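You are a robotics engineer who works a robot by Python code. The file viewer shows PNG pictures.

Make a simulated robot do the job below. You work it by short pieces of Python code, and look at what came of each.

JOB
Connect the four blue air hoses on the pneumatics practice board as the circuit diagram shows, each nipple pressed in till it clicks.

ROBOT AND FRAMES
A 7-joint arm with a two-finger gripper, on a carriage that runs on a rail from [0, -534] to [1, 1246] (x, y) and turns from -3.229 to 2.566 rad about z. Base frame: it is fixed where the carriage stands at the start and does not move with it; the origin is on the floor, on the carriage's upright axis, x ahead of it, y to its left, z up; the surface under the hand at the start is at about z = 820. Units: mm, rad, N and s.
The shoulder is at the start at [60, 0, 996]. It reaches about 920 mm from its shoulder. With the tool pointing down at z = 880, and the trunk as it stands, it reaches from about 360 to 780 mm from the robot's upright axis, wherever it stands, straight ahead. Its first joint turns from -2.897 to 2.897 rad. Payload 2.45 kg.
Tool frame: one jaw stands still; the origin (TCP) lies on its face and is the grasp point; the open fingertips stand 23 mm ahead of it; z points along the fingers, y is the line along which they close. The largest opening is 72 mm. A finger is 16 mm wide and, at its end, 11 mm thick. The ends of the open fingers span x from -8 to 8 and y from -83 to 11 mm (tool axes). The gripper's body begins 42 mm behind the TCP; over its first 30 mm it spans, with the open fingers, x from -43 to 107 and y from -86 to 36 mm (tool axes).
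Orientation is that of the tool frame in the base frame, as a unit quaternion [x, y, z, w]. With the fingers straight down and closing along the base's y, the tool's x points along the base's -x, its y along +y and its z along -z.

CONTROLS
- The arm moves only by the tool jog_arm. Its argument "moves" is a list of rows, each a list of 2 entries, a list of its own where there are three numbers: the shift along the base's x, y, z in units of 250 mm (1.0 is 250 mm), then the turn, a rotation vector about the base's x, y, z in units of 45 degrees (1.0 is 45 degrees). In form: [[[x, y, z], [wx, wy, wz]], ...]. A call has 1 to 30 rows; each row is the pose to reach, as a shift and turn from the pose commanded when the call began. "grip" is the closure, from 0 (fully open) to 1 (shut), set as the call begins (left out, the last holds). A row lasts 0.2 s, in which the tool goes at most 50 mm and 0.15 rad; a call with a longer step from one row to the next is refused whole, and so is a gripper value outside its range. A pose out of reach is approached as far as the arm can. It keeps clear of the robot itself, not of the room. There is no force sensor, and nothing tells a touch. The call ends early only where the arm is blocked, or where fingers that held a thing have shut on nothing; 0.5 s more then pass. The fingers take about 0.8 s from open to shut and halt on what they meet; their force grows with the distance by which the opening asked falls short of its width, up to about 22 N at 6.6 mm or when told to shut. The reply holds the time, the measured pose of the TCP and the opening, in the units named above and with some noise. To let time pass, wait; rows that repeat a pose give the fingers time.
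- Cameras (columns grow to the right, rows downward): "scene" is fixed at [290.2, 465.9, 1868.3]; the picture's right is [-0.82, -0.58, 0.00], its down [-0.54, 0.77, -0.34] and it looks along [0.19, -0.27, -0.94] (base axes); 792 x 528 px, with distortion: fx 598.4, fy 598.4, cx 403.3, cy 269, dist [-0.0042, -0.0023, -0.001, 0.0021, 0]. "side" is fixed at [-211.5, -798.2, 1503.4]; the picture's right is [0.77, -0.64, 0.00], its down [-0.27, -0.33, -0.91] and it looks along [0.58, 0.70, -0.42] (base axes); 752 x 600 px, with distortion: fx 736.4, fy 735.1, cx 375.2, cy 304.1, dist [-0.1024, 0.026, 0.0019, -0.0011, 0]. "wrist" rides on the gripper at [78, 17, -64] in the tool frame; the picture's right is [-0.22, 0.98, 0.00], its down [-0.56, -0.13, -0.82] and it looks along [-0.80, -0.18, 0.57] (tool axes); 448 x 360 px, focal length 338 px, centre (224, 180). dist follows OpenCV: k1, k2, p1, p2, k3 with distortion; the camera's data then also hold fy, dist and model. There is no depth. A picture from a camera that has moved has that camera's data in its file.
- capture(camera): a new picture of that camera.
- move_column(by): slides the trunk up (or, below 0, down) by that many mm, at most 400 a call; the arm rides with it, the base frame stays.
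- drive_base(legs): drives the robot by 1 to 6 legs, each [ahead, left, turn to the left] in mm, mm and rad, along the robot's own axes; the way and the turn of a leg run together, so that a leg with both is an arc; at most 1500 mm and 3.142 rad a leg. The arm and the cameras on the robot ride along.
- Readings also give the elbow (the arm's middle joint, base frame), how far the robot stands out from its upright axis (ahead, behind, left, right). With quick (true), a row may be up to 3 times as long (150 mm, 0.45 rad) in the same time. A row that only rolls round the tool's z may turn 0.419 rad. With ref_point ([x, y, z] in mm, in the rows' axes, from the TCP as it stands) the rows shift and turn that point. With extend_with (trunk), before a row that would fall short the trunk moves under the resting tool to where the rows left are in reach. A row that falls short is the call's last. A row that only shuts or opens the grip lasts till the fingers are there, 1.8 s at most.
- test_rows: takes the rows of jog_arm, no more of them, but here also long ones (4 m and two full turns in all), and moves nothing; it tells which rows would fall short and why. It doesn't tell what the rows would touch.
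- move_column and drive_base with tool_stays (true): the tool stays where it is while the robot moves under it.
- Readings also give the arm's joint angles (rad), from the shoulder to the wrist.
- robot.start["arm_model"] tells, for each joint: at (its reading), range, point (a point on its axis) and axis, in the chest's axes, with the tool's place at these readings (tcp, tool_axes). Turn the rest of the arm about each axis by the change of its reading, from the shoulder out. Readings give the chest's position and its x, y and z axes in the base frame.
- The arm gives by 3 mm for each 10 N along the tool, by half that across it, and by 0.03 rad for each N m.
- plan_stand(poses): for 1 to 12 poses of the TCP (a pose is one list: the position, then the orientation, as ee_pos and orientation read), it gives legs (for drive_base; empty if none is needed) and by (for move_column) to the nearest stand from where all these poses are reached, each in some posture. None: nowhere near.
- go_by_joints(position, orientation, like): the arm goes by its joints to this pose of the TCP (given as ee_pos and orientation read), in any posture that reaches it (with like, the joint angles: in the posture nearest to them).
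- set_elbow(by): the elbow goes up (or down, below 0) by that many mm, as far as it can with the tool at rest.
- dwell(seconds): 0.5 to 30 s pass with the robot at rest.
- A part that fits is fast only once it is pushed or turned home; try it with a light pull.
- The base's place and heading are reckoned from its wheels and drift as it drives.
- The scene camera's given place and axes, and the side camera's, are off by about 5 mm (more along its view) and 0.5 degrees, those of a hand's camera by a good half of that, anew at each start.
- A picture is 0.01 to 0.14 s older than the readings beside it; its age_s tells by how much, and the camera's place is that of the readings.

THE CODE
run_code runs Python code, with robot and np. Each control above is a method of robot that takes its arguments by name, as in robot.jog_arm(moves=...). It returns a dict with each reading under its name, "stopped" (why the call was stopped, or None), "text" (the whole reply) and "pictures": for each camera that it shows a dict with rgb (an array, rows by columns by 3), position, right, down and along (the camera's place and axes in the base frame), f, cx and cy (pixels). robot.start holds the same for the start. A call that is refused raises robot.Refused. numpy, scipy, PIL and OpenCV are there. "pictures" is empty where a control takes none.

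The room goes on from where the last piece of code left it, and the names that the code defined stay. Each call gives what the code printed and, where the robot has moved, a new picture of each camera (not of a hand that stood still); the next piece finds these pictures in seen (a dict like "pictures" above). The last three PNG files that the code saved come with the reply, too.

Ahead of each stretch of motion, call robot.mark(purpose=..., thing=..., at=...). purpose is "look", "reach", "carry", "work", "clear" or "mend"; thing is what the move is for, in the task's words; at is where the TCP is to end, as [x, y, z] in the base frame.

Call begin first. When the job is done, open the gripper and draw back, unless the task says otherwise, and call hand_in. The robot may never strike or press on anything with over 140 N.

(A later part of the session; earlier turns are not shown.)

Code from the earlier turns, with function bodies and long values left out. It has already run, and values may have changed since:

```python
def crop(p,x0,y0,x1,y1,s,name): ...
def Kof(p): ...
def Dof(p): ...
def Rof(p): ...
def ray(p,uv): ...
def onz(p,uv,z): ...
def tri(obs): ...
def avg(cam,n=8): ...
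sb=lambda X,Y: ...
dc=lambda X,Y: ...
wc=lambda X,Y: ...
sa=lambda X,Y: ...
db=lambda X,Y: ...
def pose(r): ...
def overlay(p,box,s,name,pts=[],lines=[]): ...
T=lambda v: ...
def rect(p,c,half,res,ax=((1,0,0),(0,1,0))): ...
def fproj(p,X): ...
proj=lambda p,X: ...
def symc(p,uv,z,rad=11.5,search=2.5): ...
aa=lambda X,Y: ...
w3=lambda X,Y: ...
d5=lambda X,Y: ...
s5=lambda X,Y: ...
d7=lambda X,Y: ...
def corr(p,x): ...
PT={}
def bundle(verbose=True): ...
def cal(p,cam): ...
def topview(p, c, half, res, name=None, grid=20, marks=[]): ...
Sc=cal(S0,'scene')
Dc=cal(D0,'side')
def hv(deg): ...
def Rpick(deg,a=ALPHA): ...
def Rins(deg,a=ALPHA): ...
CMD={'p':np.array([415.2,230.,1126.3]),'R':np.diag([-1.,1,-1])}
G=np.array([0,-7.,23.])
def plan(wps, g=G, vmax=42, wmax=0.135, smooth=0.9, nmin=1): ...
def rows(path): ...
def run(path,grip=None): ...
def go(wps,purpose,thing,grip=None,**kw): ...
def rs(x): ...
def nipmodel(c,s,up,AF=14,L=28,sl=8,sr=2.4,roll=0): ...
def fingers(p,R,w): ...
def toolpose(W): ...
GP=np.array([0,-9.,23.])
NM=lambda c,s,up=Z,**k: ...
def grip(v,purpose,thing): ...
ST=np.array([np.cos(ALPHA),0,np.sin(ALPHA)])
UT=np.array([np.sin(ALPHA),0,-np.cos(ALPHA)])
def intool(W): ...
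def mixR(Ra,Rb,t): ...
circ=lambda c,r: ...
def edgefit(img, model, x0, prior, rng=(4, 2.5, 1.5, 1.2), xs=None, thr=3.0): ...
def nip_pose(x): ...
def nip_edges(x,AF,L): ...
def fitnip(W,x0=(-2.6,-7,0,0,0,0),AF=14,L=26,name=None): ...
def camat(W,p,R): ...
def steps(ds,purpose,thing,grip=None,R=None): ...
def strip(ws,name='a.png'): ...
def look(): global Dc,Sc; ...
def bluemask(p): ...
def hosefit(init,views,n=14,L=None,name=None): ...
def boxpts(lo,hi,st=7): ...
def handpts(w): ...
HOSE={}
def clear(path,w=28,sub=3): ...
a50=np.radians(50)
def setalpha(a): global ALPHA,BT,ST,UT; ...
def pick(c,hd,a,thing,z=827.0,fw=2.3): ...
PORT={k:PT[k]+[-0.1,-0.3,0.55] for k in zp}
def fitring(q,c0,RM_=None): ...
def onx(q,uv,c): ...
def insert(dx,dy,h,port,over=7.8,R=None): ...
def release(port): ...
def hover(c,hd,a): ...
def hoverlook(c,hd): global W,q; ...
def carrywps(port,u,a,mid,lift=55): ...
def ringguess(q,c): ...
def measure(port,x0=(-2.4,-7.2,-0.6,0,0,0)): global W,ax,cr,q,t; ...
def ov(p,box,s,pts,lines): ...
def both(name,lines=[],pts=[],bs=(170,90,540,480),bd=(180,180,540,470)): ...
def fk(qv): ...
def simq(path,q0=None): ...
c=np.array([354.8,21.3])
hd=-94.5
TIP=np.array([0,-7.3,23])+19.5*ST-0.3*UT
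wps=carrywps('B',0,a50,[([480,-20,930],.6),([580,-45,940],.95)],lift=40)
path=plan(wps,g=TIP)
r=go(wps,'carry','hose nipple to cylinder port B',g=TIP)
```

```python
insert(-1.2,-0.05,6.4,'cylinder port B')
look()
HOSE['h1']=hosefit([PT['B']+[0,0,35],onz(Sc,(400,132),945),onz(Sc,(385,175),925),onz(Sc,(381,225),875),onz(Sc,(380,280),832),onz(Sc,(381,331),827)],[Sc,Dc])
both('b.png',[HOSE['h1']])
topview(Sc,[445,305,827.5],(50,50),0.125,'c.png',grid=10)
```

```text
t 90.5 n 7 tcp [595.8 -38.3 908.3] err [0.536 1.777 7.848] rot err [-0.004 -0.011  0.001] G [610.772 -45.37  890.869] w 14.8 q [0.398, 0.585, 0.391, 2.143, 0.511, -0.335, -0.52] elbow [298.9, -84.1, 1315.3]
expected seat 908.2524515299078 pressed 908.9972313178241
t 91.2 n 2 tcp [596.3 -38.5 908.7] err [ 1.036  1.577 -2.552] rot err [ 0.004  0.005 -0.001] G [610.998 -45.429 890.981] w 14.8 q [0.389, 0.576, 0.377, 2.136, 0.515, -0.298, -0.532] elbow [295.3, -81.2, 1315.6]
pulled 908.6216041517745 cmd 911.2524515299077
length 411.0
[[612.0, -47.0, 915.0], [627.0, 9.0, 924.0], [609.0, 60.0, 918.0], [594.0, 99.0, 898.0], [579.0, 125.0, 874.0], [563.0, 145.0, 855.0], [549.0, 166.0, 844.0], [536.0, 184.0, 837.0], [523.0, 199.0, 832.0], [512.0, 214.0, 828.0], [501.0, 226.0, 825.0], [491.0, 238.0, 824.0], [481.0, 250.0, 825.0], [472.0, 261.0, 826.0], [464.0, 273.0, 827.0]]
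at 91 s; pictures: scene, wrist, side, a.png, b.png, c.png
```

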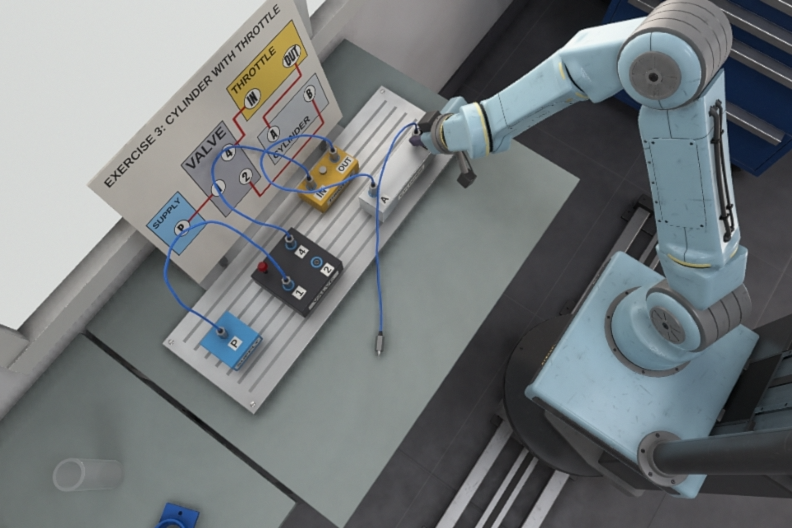

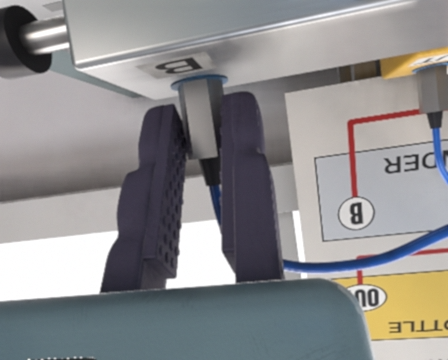

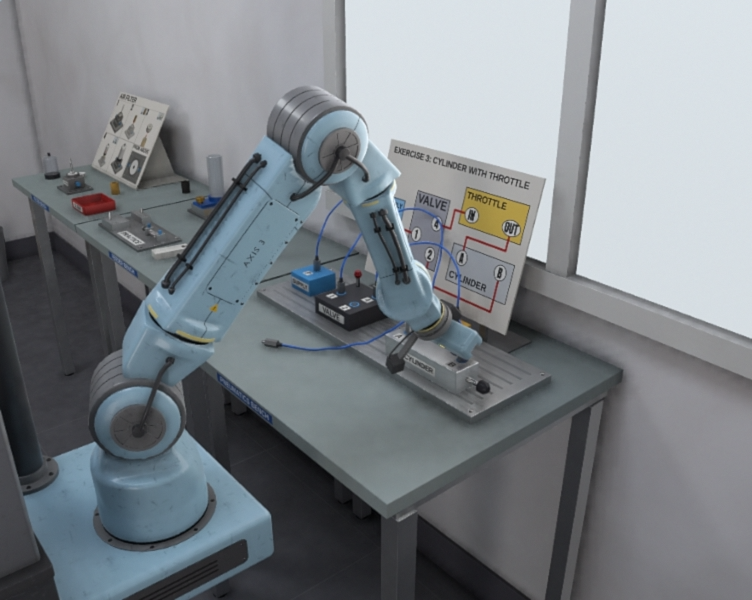

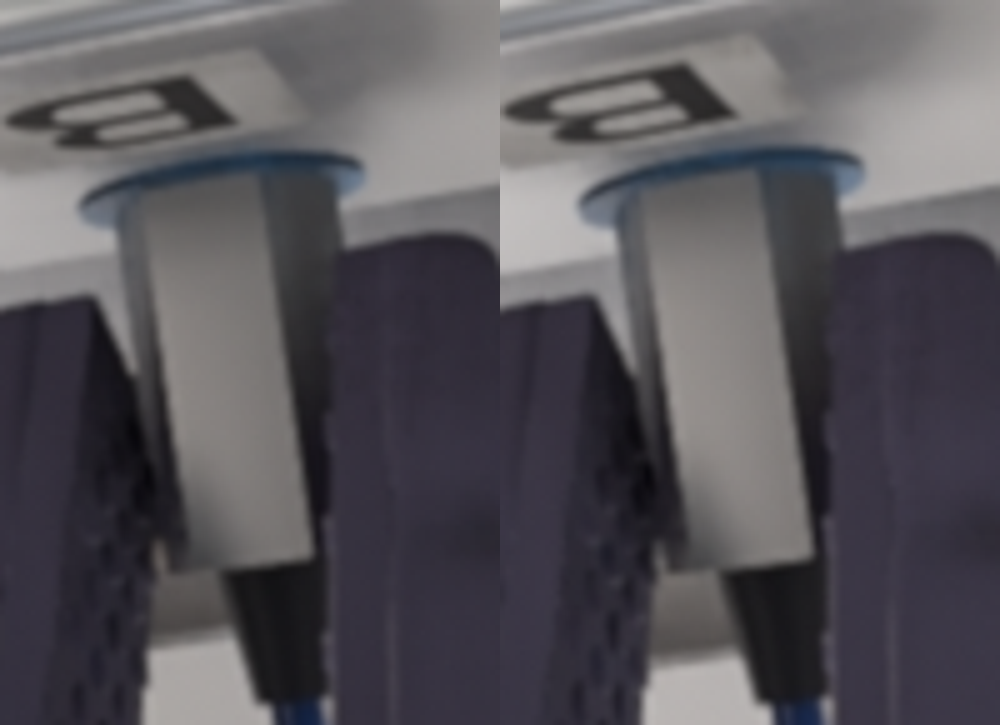

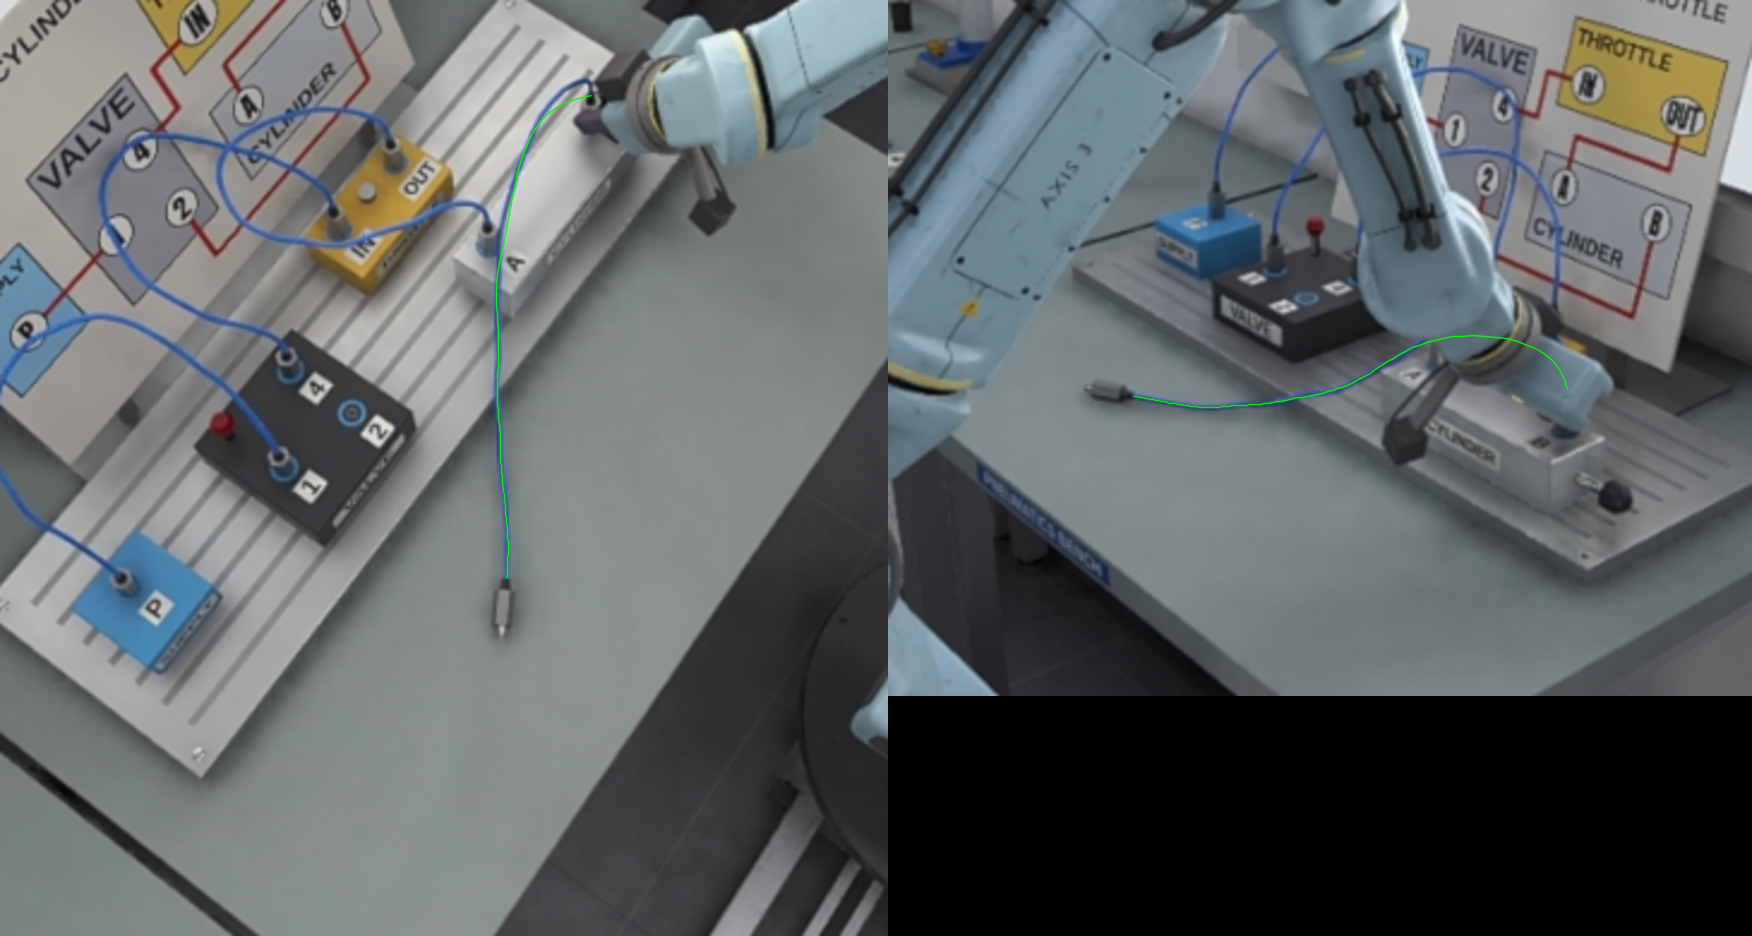

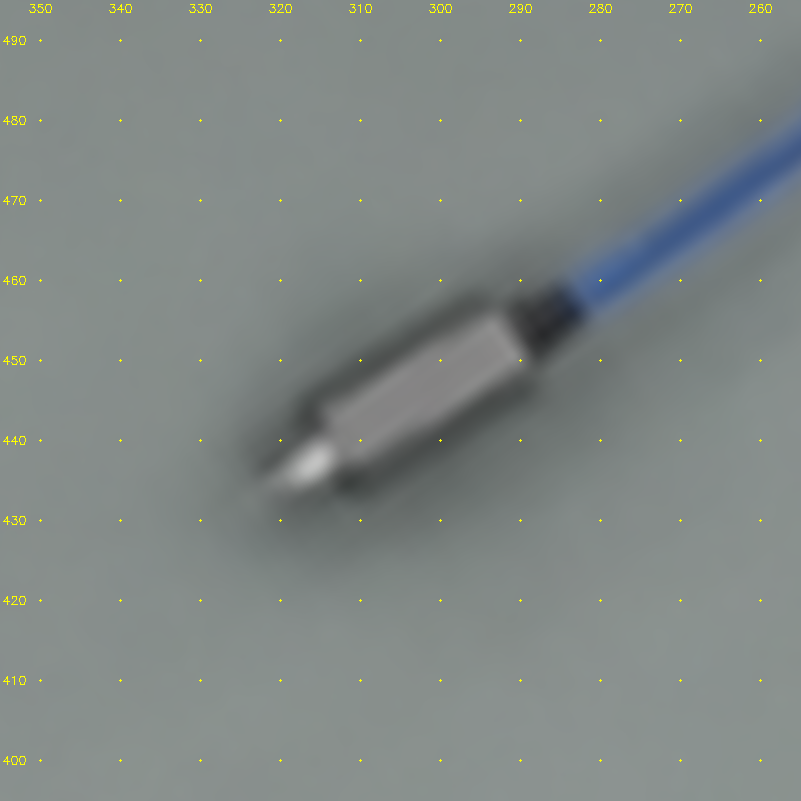

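```python
c=np.array([445.5,302.5]);hd=122.5
Rb=Rpick(hd,a50);clear([(np.r_[c,827]+2.3*hv(hd)-Rb@GP,Rb)])
for u in(0,-10,-20):
    Ri=Rins(u,a50);print(u,end=' ');clear([(PORT['2']+[0,0,10.5]-Ri@G,Ri)],27)
g0=CMD['p']+CMD['R']@GP;Ra=CMD['R']
wps=[(g0-Ra[:,2]*55+4*Ra[:,1],Ra),([505,100,955],mixR(Ra,Rb,.4)),([445,295,905],mixR(Ra,Rb,.97)),hover(c,hd,a50)]
path=plan(wps,g=GP);clear(path);print(simq(path)[::2].round(2))
```

```text
1 rows; {'h1': (19.1, 'conn', 0), 'table': (26.1, 'conn', 0), 'table/f': (0.9, 'fing', 0), 'h1/f': (10.4, 'fing', 0)}
0 1 rows; {'valve/f': (4.9, 'fing', 0)}
-10 1 rows; {'valve/f': (4.9, 'fing', 0)}
-20 1 rows; {'valve/f': (4.9, 'fing', 0)}
16 rows; {'cyl/f': (13.4, 'fing', 0), 'rod/f': (23.9, 'fing', 0), 'h1/f': (8.9, 'fing', 0), 'table/f': (29.3, 'fing', 15)}
[[ 0.39  0.58  0.38  2.14  0.52 -0.3  -0.53]
 [ 0.23  0.4   0.23  2.21  0.62 -0.11 -0.58]
 [-0.38  0.36 -0.38  2.15  0.53  0.32 -0.39]
 [-0.56  0.38 -0.51  2.07  0.37  0.65 -0.16]
 [-0.6   0.43 -0.49  1.99  0.36  0.91 -0.04]
 [-0.59  0.51 -0.44  1.92  0.41  1.12  0.03]
 [-0.57  0.59 -0.37  1.87  0.49  1.29  0.08]
 [-0.55  0.69 -0.3   1.85  0.61  1.41  0.12]
 [-0.53  0.82 -0.24  1.82  0.74  1.42  0.1 ]]
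at 91 s; pictures: none, as the robot has not moved
```

```python
if release('cylinder port B'):
    r=go(wps,'reach','second nipple of the hose, for valve port 2',g=GP,wmax=0.12)
    if r: hoverlook(c,hd)
```

```text
t 92.0 n 2 tcp [595.3 -39.8 910.7] err [ 0.036 -0.423  1.948] rot err [ 0.006 -0.002  0.002] G [610.139 -46.67  893.076] w 26.8 q [0.398, 0.578, 0.386, 2.14, 0.508, -0.311, -0.525] elbow [296.9, -82.4, 1316.2]
t 96.2 n 18 tcp [464.1 295.7 871.5] err [-0.595 -0.865  1.316] rot err [ 0.002 -0.001 -0.004] G [448.792 306.881 856.713] w 26.8 q [-0.506, 0.813, -0.211, 1.827, 0.738, 1.4, 0.112] elbow [342.9, 149.5, 1251.3]
[-0.955  0.33   2.046]
at 96 s; pictures: scene, wrist, side, a.png
```

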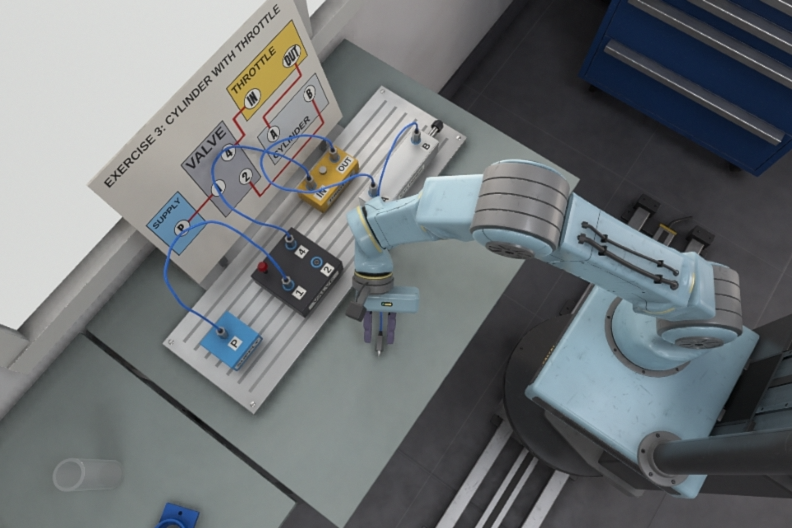

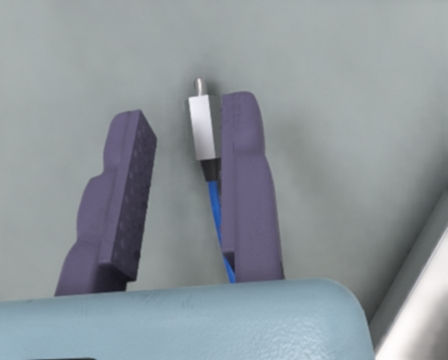

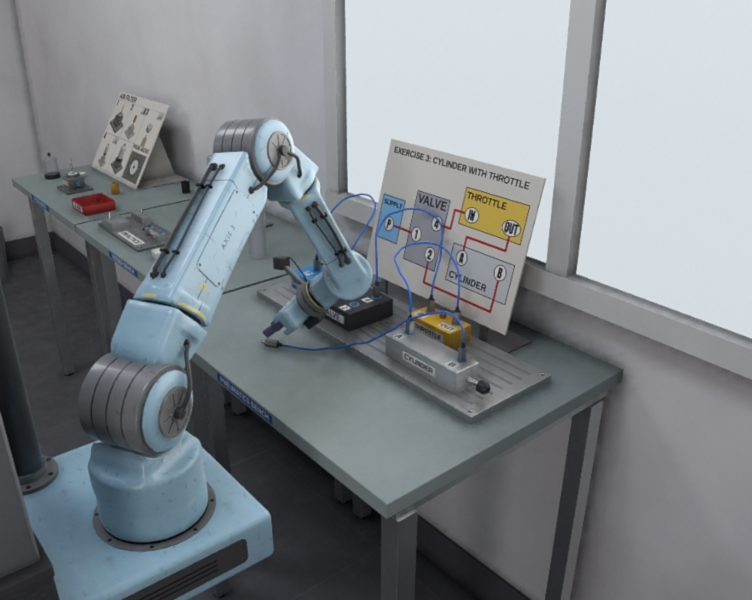

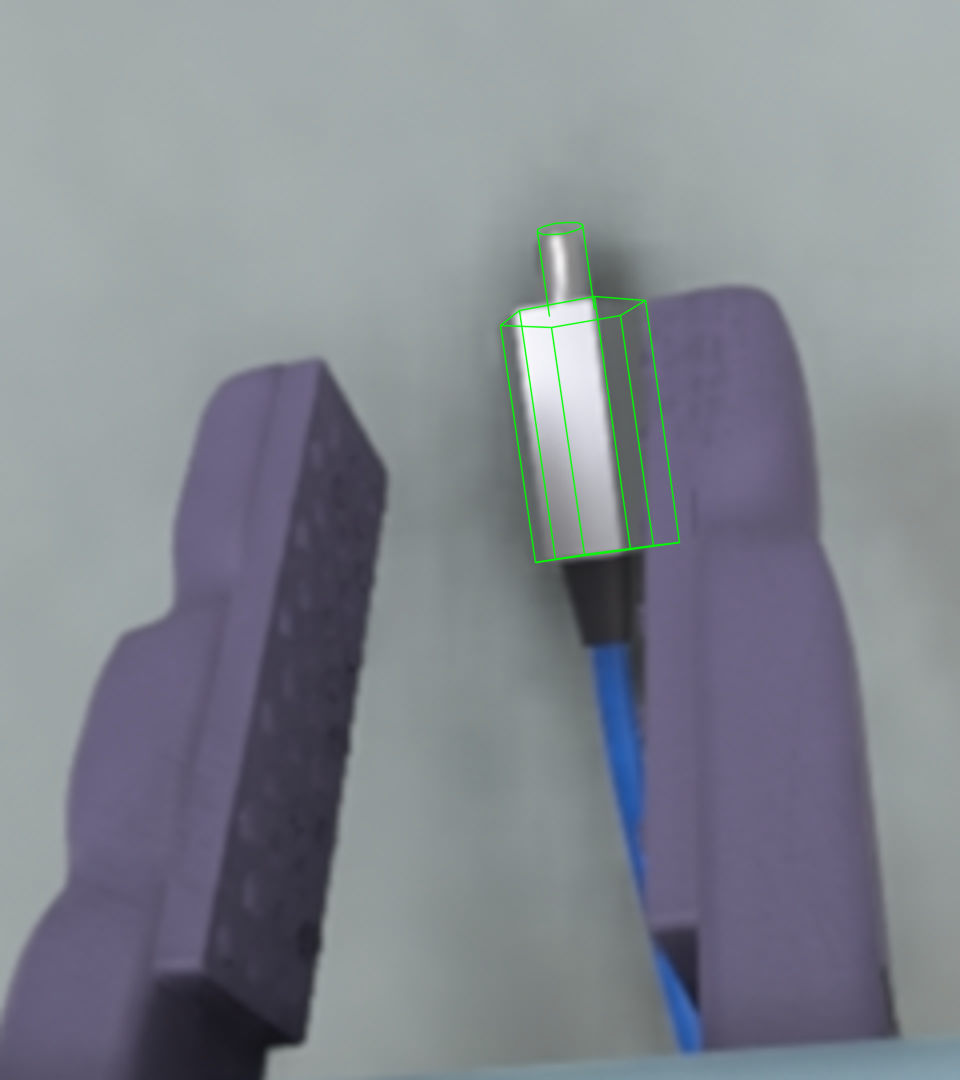

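```python
WA,t,ax=pick(c+[-0.2,-0.4],121.5,a50,'second nipple of the hose, for valve port 2',z=827.0)
TIP=np.array([0,-7.3,23])+19.6*ST-0.3*UT
del HOSE['h1']
Ra=CMD['R'];Rb=Rins(-15,a50);st=CMD['p']+Ra@TIP
wps=[(st+[14,-22,50],mixR(Ra,Rb,.05)),([540,262,935],mixR(Ra,Rb,.8)),(PORT['2']+[-5,0,45],Rb),(PORT['2']+[0,0,6],Rb)]
path=plan(wps,g=TIP);clear(path,15);print([int(np.linalg.norm(p+R@(TIP-44*ST)-PT['B']-[0,0,35])) for p,R in path]);print(simq(path)[::2].round(2))
```

```text
t 97.0 n 2 tcp [461.1 294.2 842. ] err [0.122 0.459 0.216] rot err [-0.    -0.002 -0.001] G [445.959 305.575 827.189] w 26.8 q [-0.497, 0.862, -0.201, 1.845, 0.792, 1.356, 0.068] elbow [356.6, 154.8, 1231.2]
t 97.8 n 1 tcp [461.1 294.1 842.2] err [0.122 0.359 0.416] rot err [-0.    -0.002 -0.001] G [445.959 305.475 827.389] w 14.9 q [-0.497, 0.862, -0.201, 1.845, 0.792, 1.356, 0.068] elbow [356.6, 154.8, 1231.2]
nipple [-2.03  -7.122  0.731 -0.02   0.038 -0.004] sd [0.134 0.12  0.426 0.009 0.018 0.006] rms 0.37 72
15 rows; {'table/f': (7.2, 'fing', 0), 'valve/f': (20.0, 'fing', 14)}
[361, 340, 331, 325, 321, 318, 315, 313, 312, 312, 311, 309, 306, 303, 302]
[[-0.5   0.86 -0.2   1.84  0.79  1.36  0.07]
 [-0.54  0.74 -0.28  1.82  0.66  1.34  0.15]
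 [-0.64  0.68 -0.37  1.78  0.55  1.22  0.23]
 [-0.75  0.63 -0.45  1.76  0.44  1.08  0.31]
 [-0.88  0.61 -0.55  1.76  0.33  0.93  0.39]
 [-1.03  0.61 -0.67  1.78  0.22  0.76  0.48]
 [-1.14  0.66 -0.79  1.79  0.15  0.58  0.55]
 [-1.16  0.82 -0.85  1.77  0.16  0.34  0.62]]
at 98 s; pictures: scene, wrist, side, a.png
```

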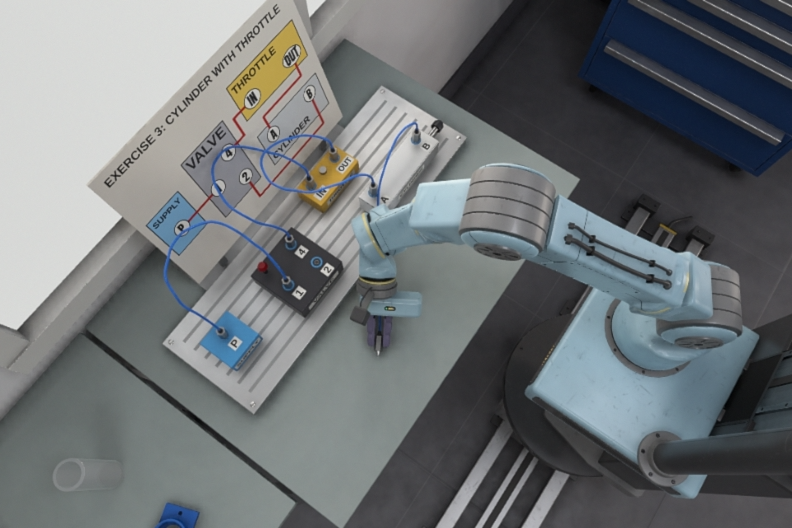

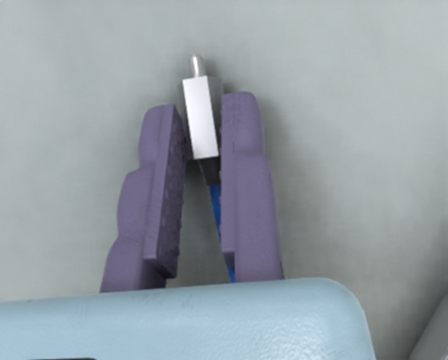

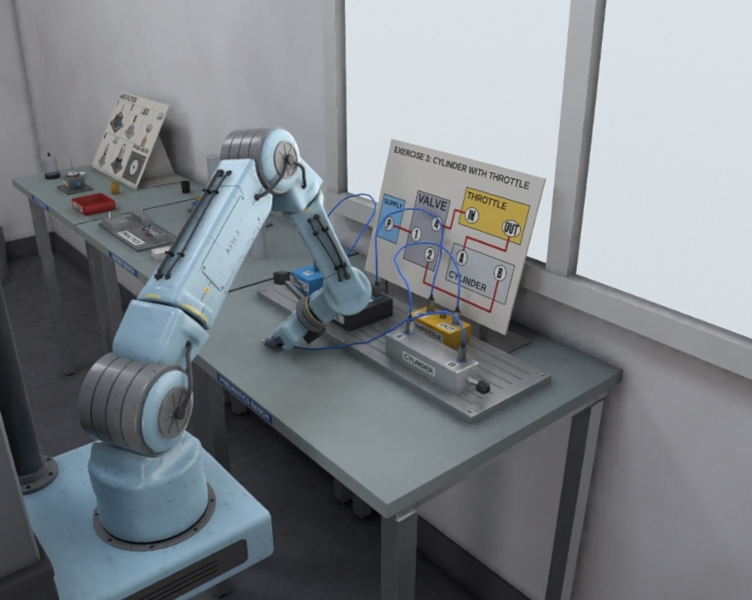

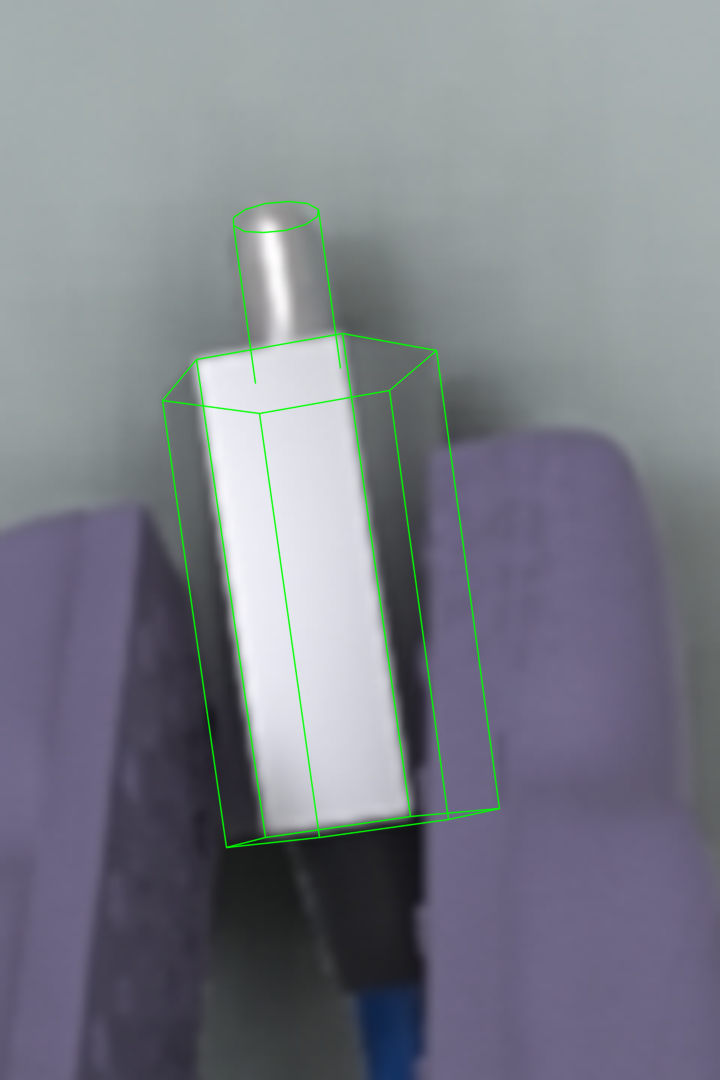

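```python
r=go(wps,'carry','hose nipple to valve port 2',g=TIP)
if r: measure('2',(-1.8,-7.3,-0.3,0,0,0))
```

```text
t 101.3 n 15 tcp [601.3 265.9 920.4] err [-0.602  0.062  0.594] rot err [ 0.005 -0.002  0.008] G [613.885 255.492 902.757] w 14.9 q [-1.147, 0.855, -0.833, 1.773, 0.166, 0.276, 0.644] elbow [217.9, 283.1, 1245.4]
cam pose err [ 0.014  0.972 -0.395]
nipple [-1.593 -7.501 -0.843 -0.033 -0.01  -0.   ] sd [0.12  0.103 0.364 0.008 0.017 0.005] rms 0.25 76
ring [614.698 254.719 876.662   1.265] sd [0.357 0.184 0.132 0.037] rms 0.15 54
prior [614.583 254.882 876.587] guess [614.737 254.818 876.538] ring [614.698 254.719 876.662] tip [614.832 254.605 881.782] body [615.056 254.547 903.78 ] axis [-0.01   0.003 -1.   ] 
ring-tip [-0.134  0.115 -5.119] guess-body [ -0.319   0.27  -27.242]
at 102 s; pictures: scene, wrist, side, a.png, b.png, c.png
```

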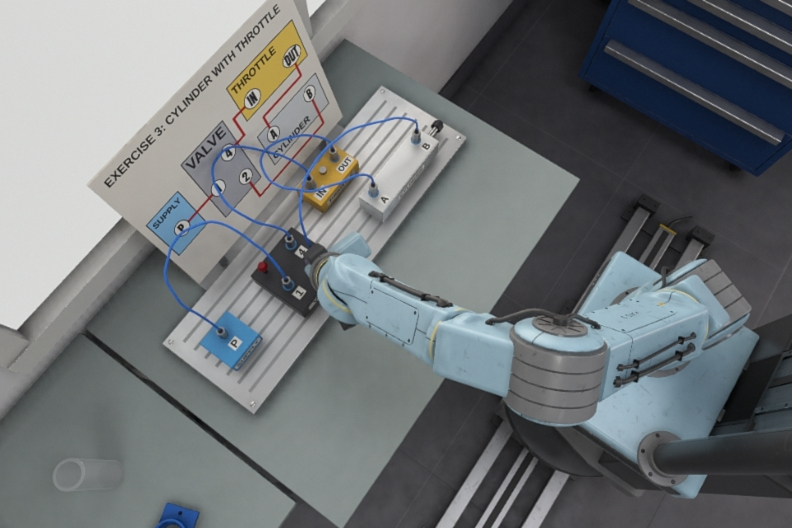

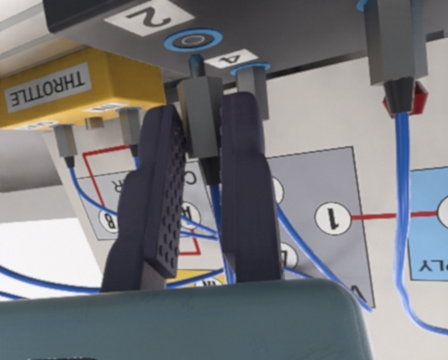

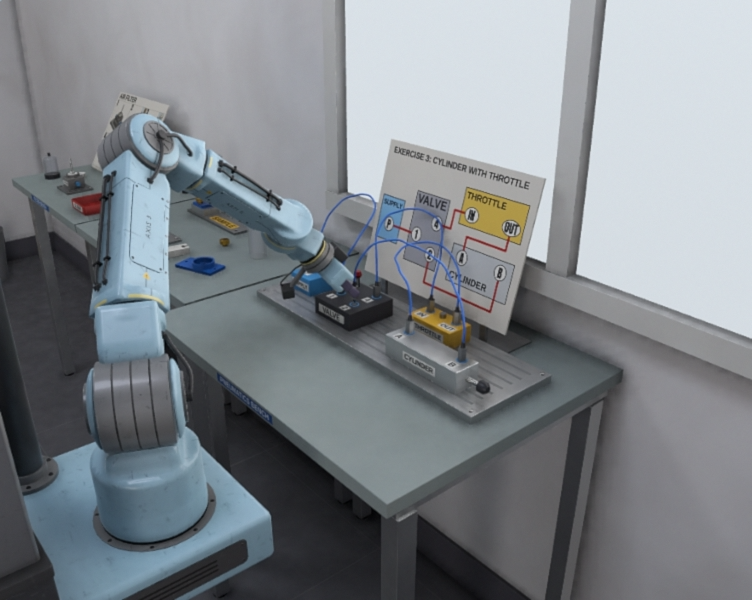

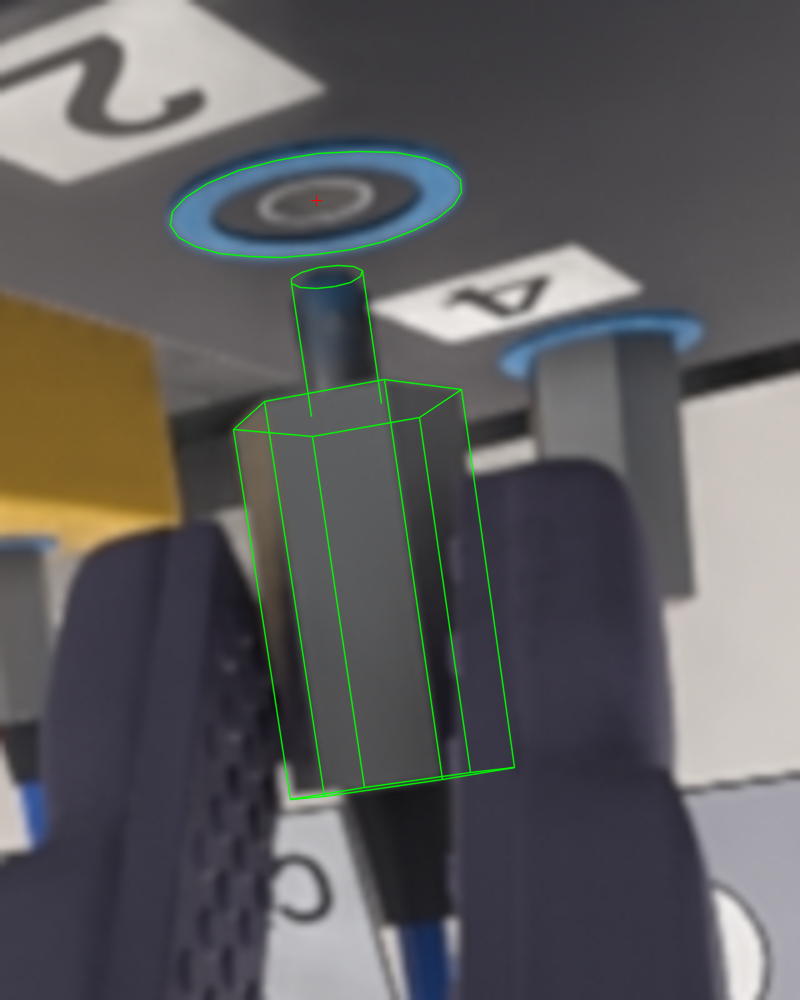

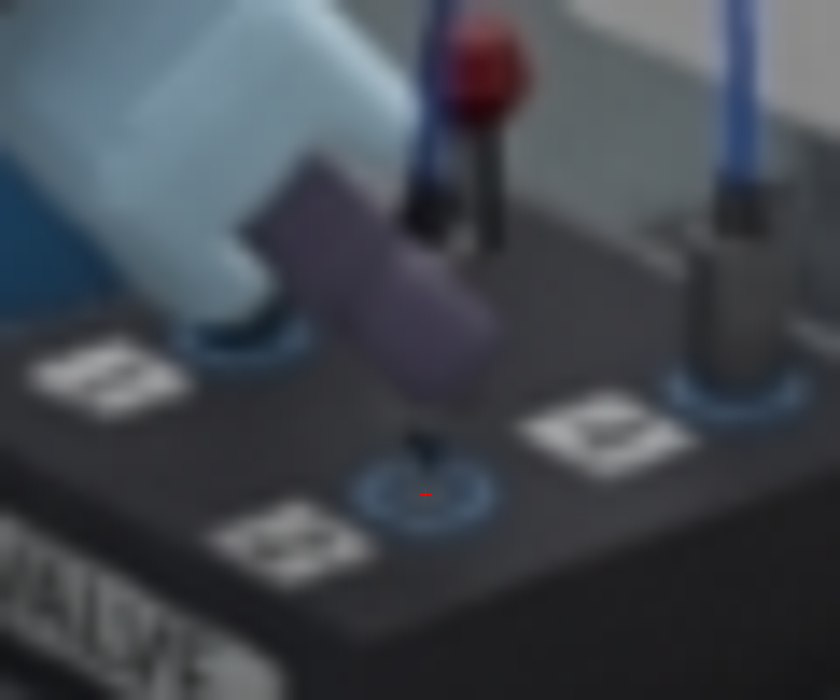

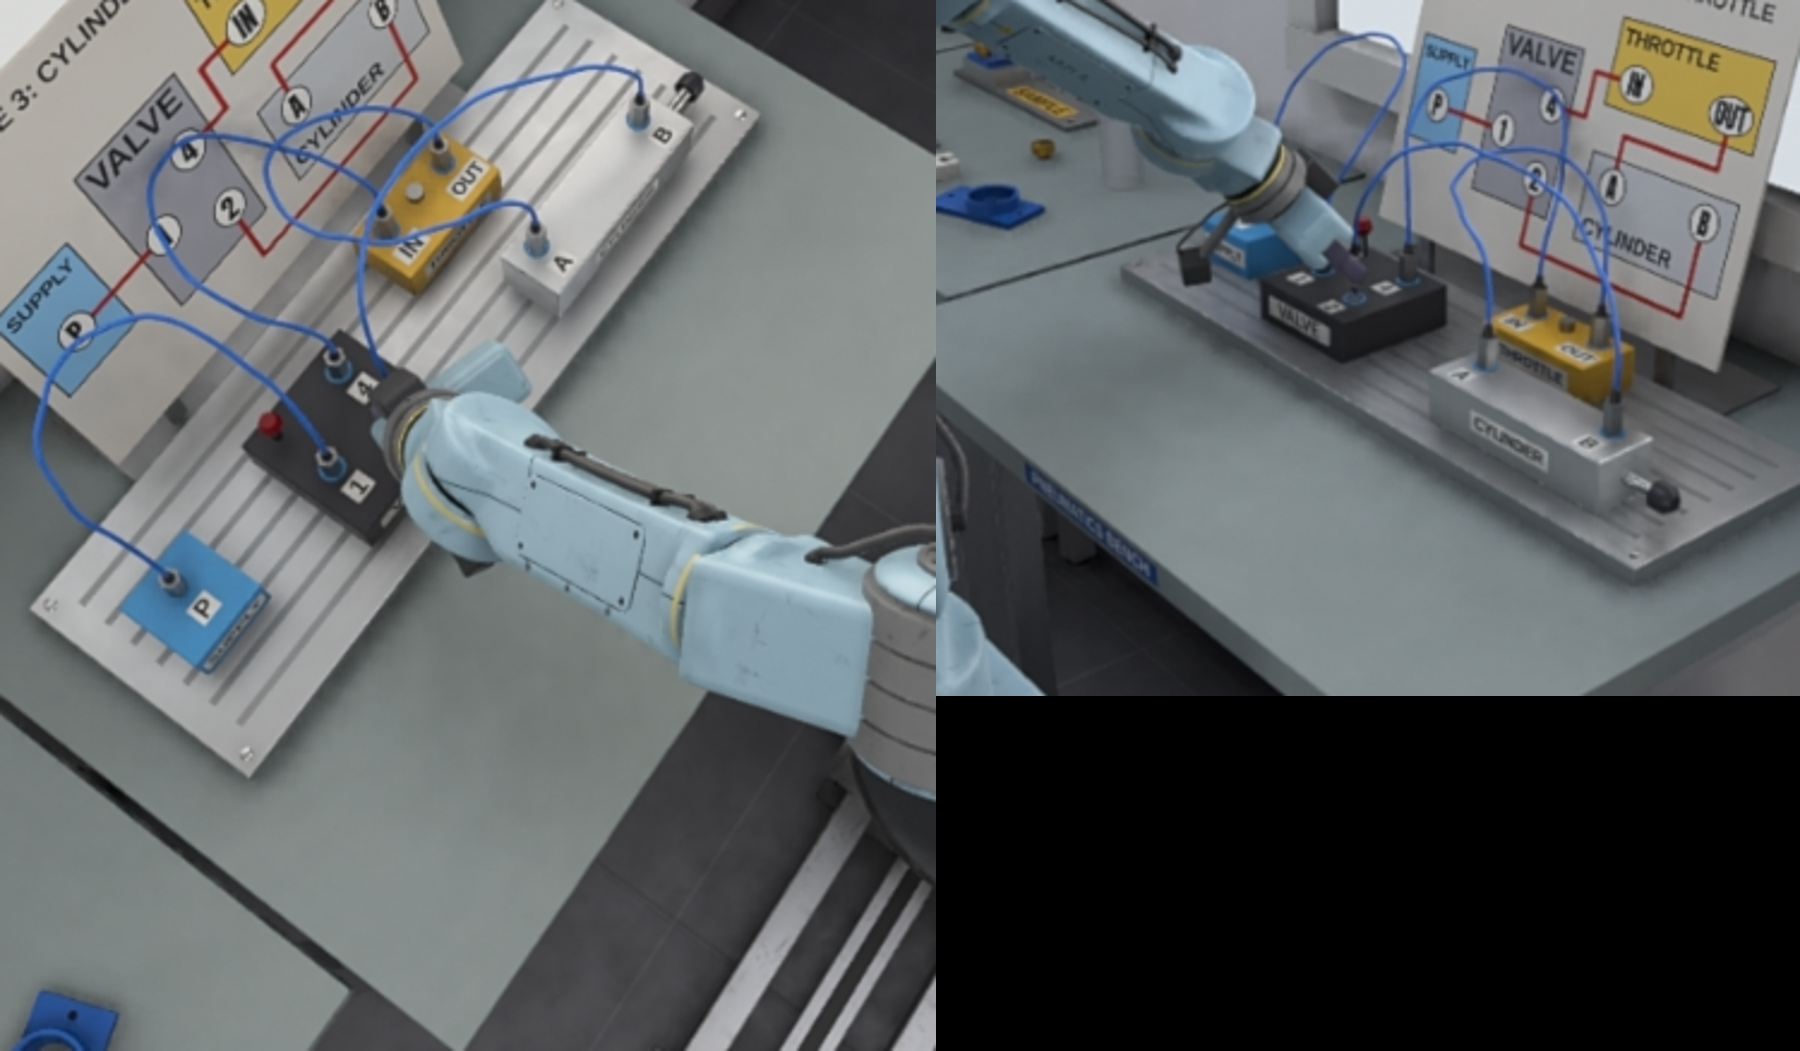

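```python
insert(-0.1,0.1,5.3,'valve port 2')
```

```text
t 103.6 n 7 tcp [600.  266.2 905. ] err [-1.802  0.262  7.294] rot err [-0.001 -0.017  0.006] G [612.826 255.673 887.602] w 14.3 q [-1.15, 0.888, -0.831, 1.782, 0.187, 0.23, 0.668] elbow [220.7, 290.8, 1230.2]
expected seat 905.5064833913698 pressed 905.3258543643046
t 104.3 n 2 tcp [601.  266.6 904.5] err [-0.802  0.662 -4.006] rot err [-0.     0.005  0.001] G [613.393 256.018 886.824] w 14.3 q [-1.14, 0.878, -0.819, 1.777, 0.18, 0.253, 0.654] elbow [222.8, 287.1, 1234.0]
pulled 905.067908080063 cmd 908.5064833913697
at 104 s; pictures: scene, wrist, side, a.png
```

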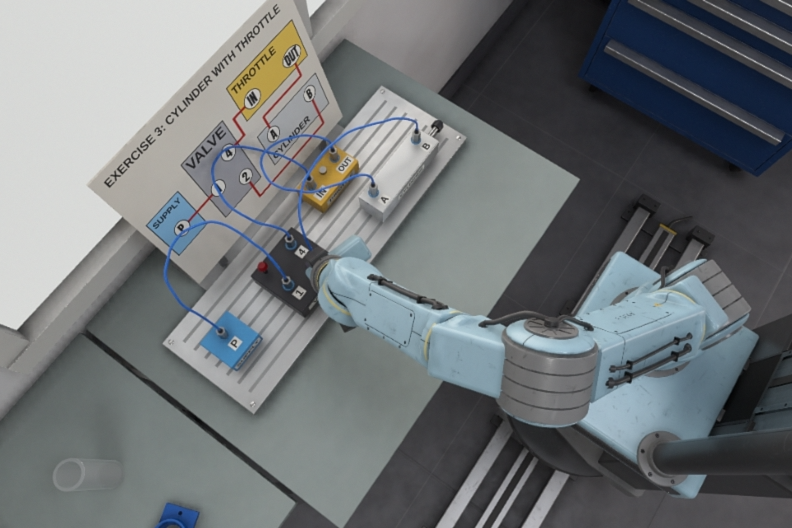

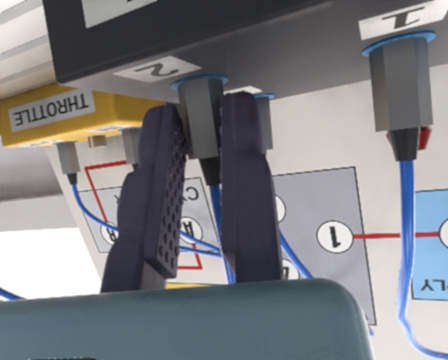

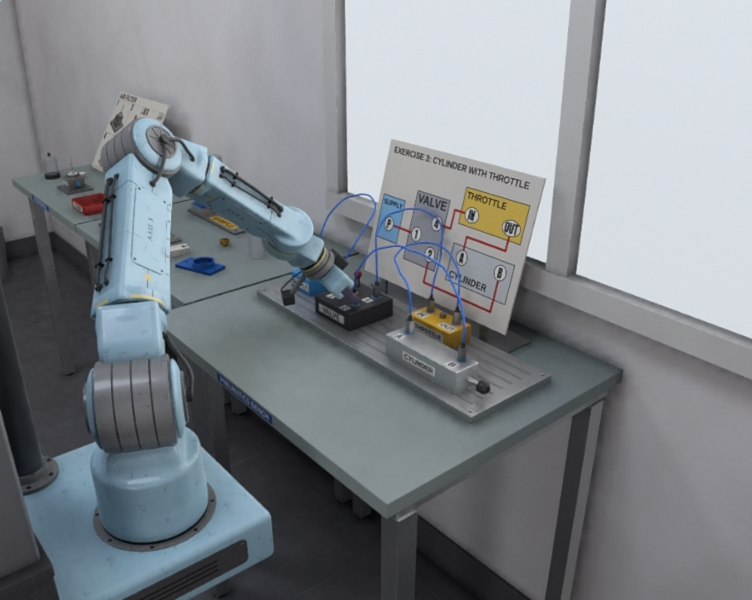

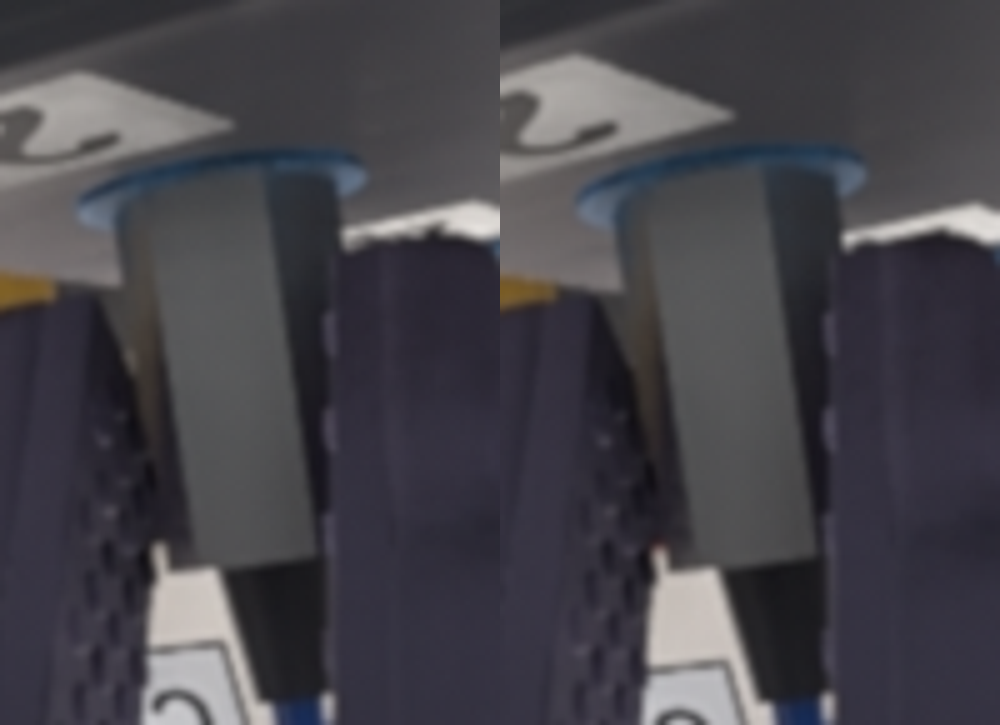

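```python
g0=CMD['p']+CMD['R']@GP;Ra=CMD['R']
if release('valve port 2'):
    r=go([(g0-Ra[:,2]*55+4*Ra[:,1],Ra),([480,290,1030],Rins(-15,np.radians(70)))],'clear','pneumatics practice board',grip=0,g=GP)
look();W=avg('wrist')
crop(Sc,150,90,470,390,4,'a.png');crop(Dc,280,180,520,410,5,'b.png');crop(W,0,0,448,300,3,'c.png')
```

```text
t 105.3 n 2 tcp [602.4 267.3 905.2] err [ 0.416  0.686 -0.806] rot err [-0.004 -0.001  0.002] G [614.91  256.674 887.634] w 26.3 q [-1.141, 0.883, -0.824, 1.772, 0.178, 0.255, 0.654] elbow [222.6, 287.4, 1232.8]
t 107.0 n 6 tcp [ 474.7  301.5 1052.2] err [-0.031  0.771  0.587] rot err [-0.003 -0.003  0.001] G [ 480.564  292.635 1030.636] w 72.0 q [-1.382, 0.504, -0.916, 1.761, -0.072, 0.955, 0.482] elbow [130.1, 206.9, 1343.1]
at 107 s; pictures: scene, wrist, side, a.png, b.png, c.png
```

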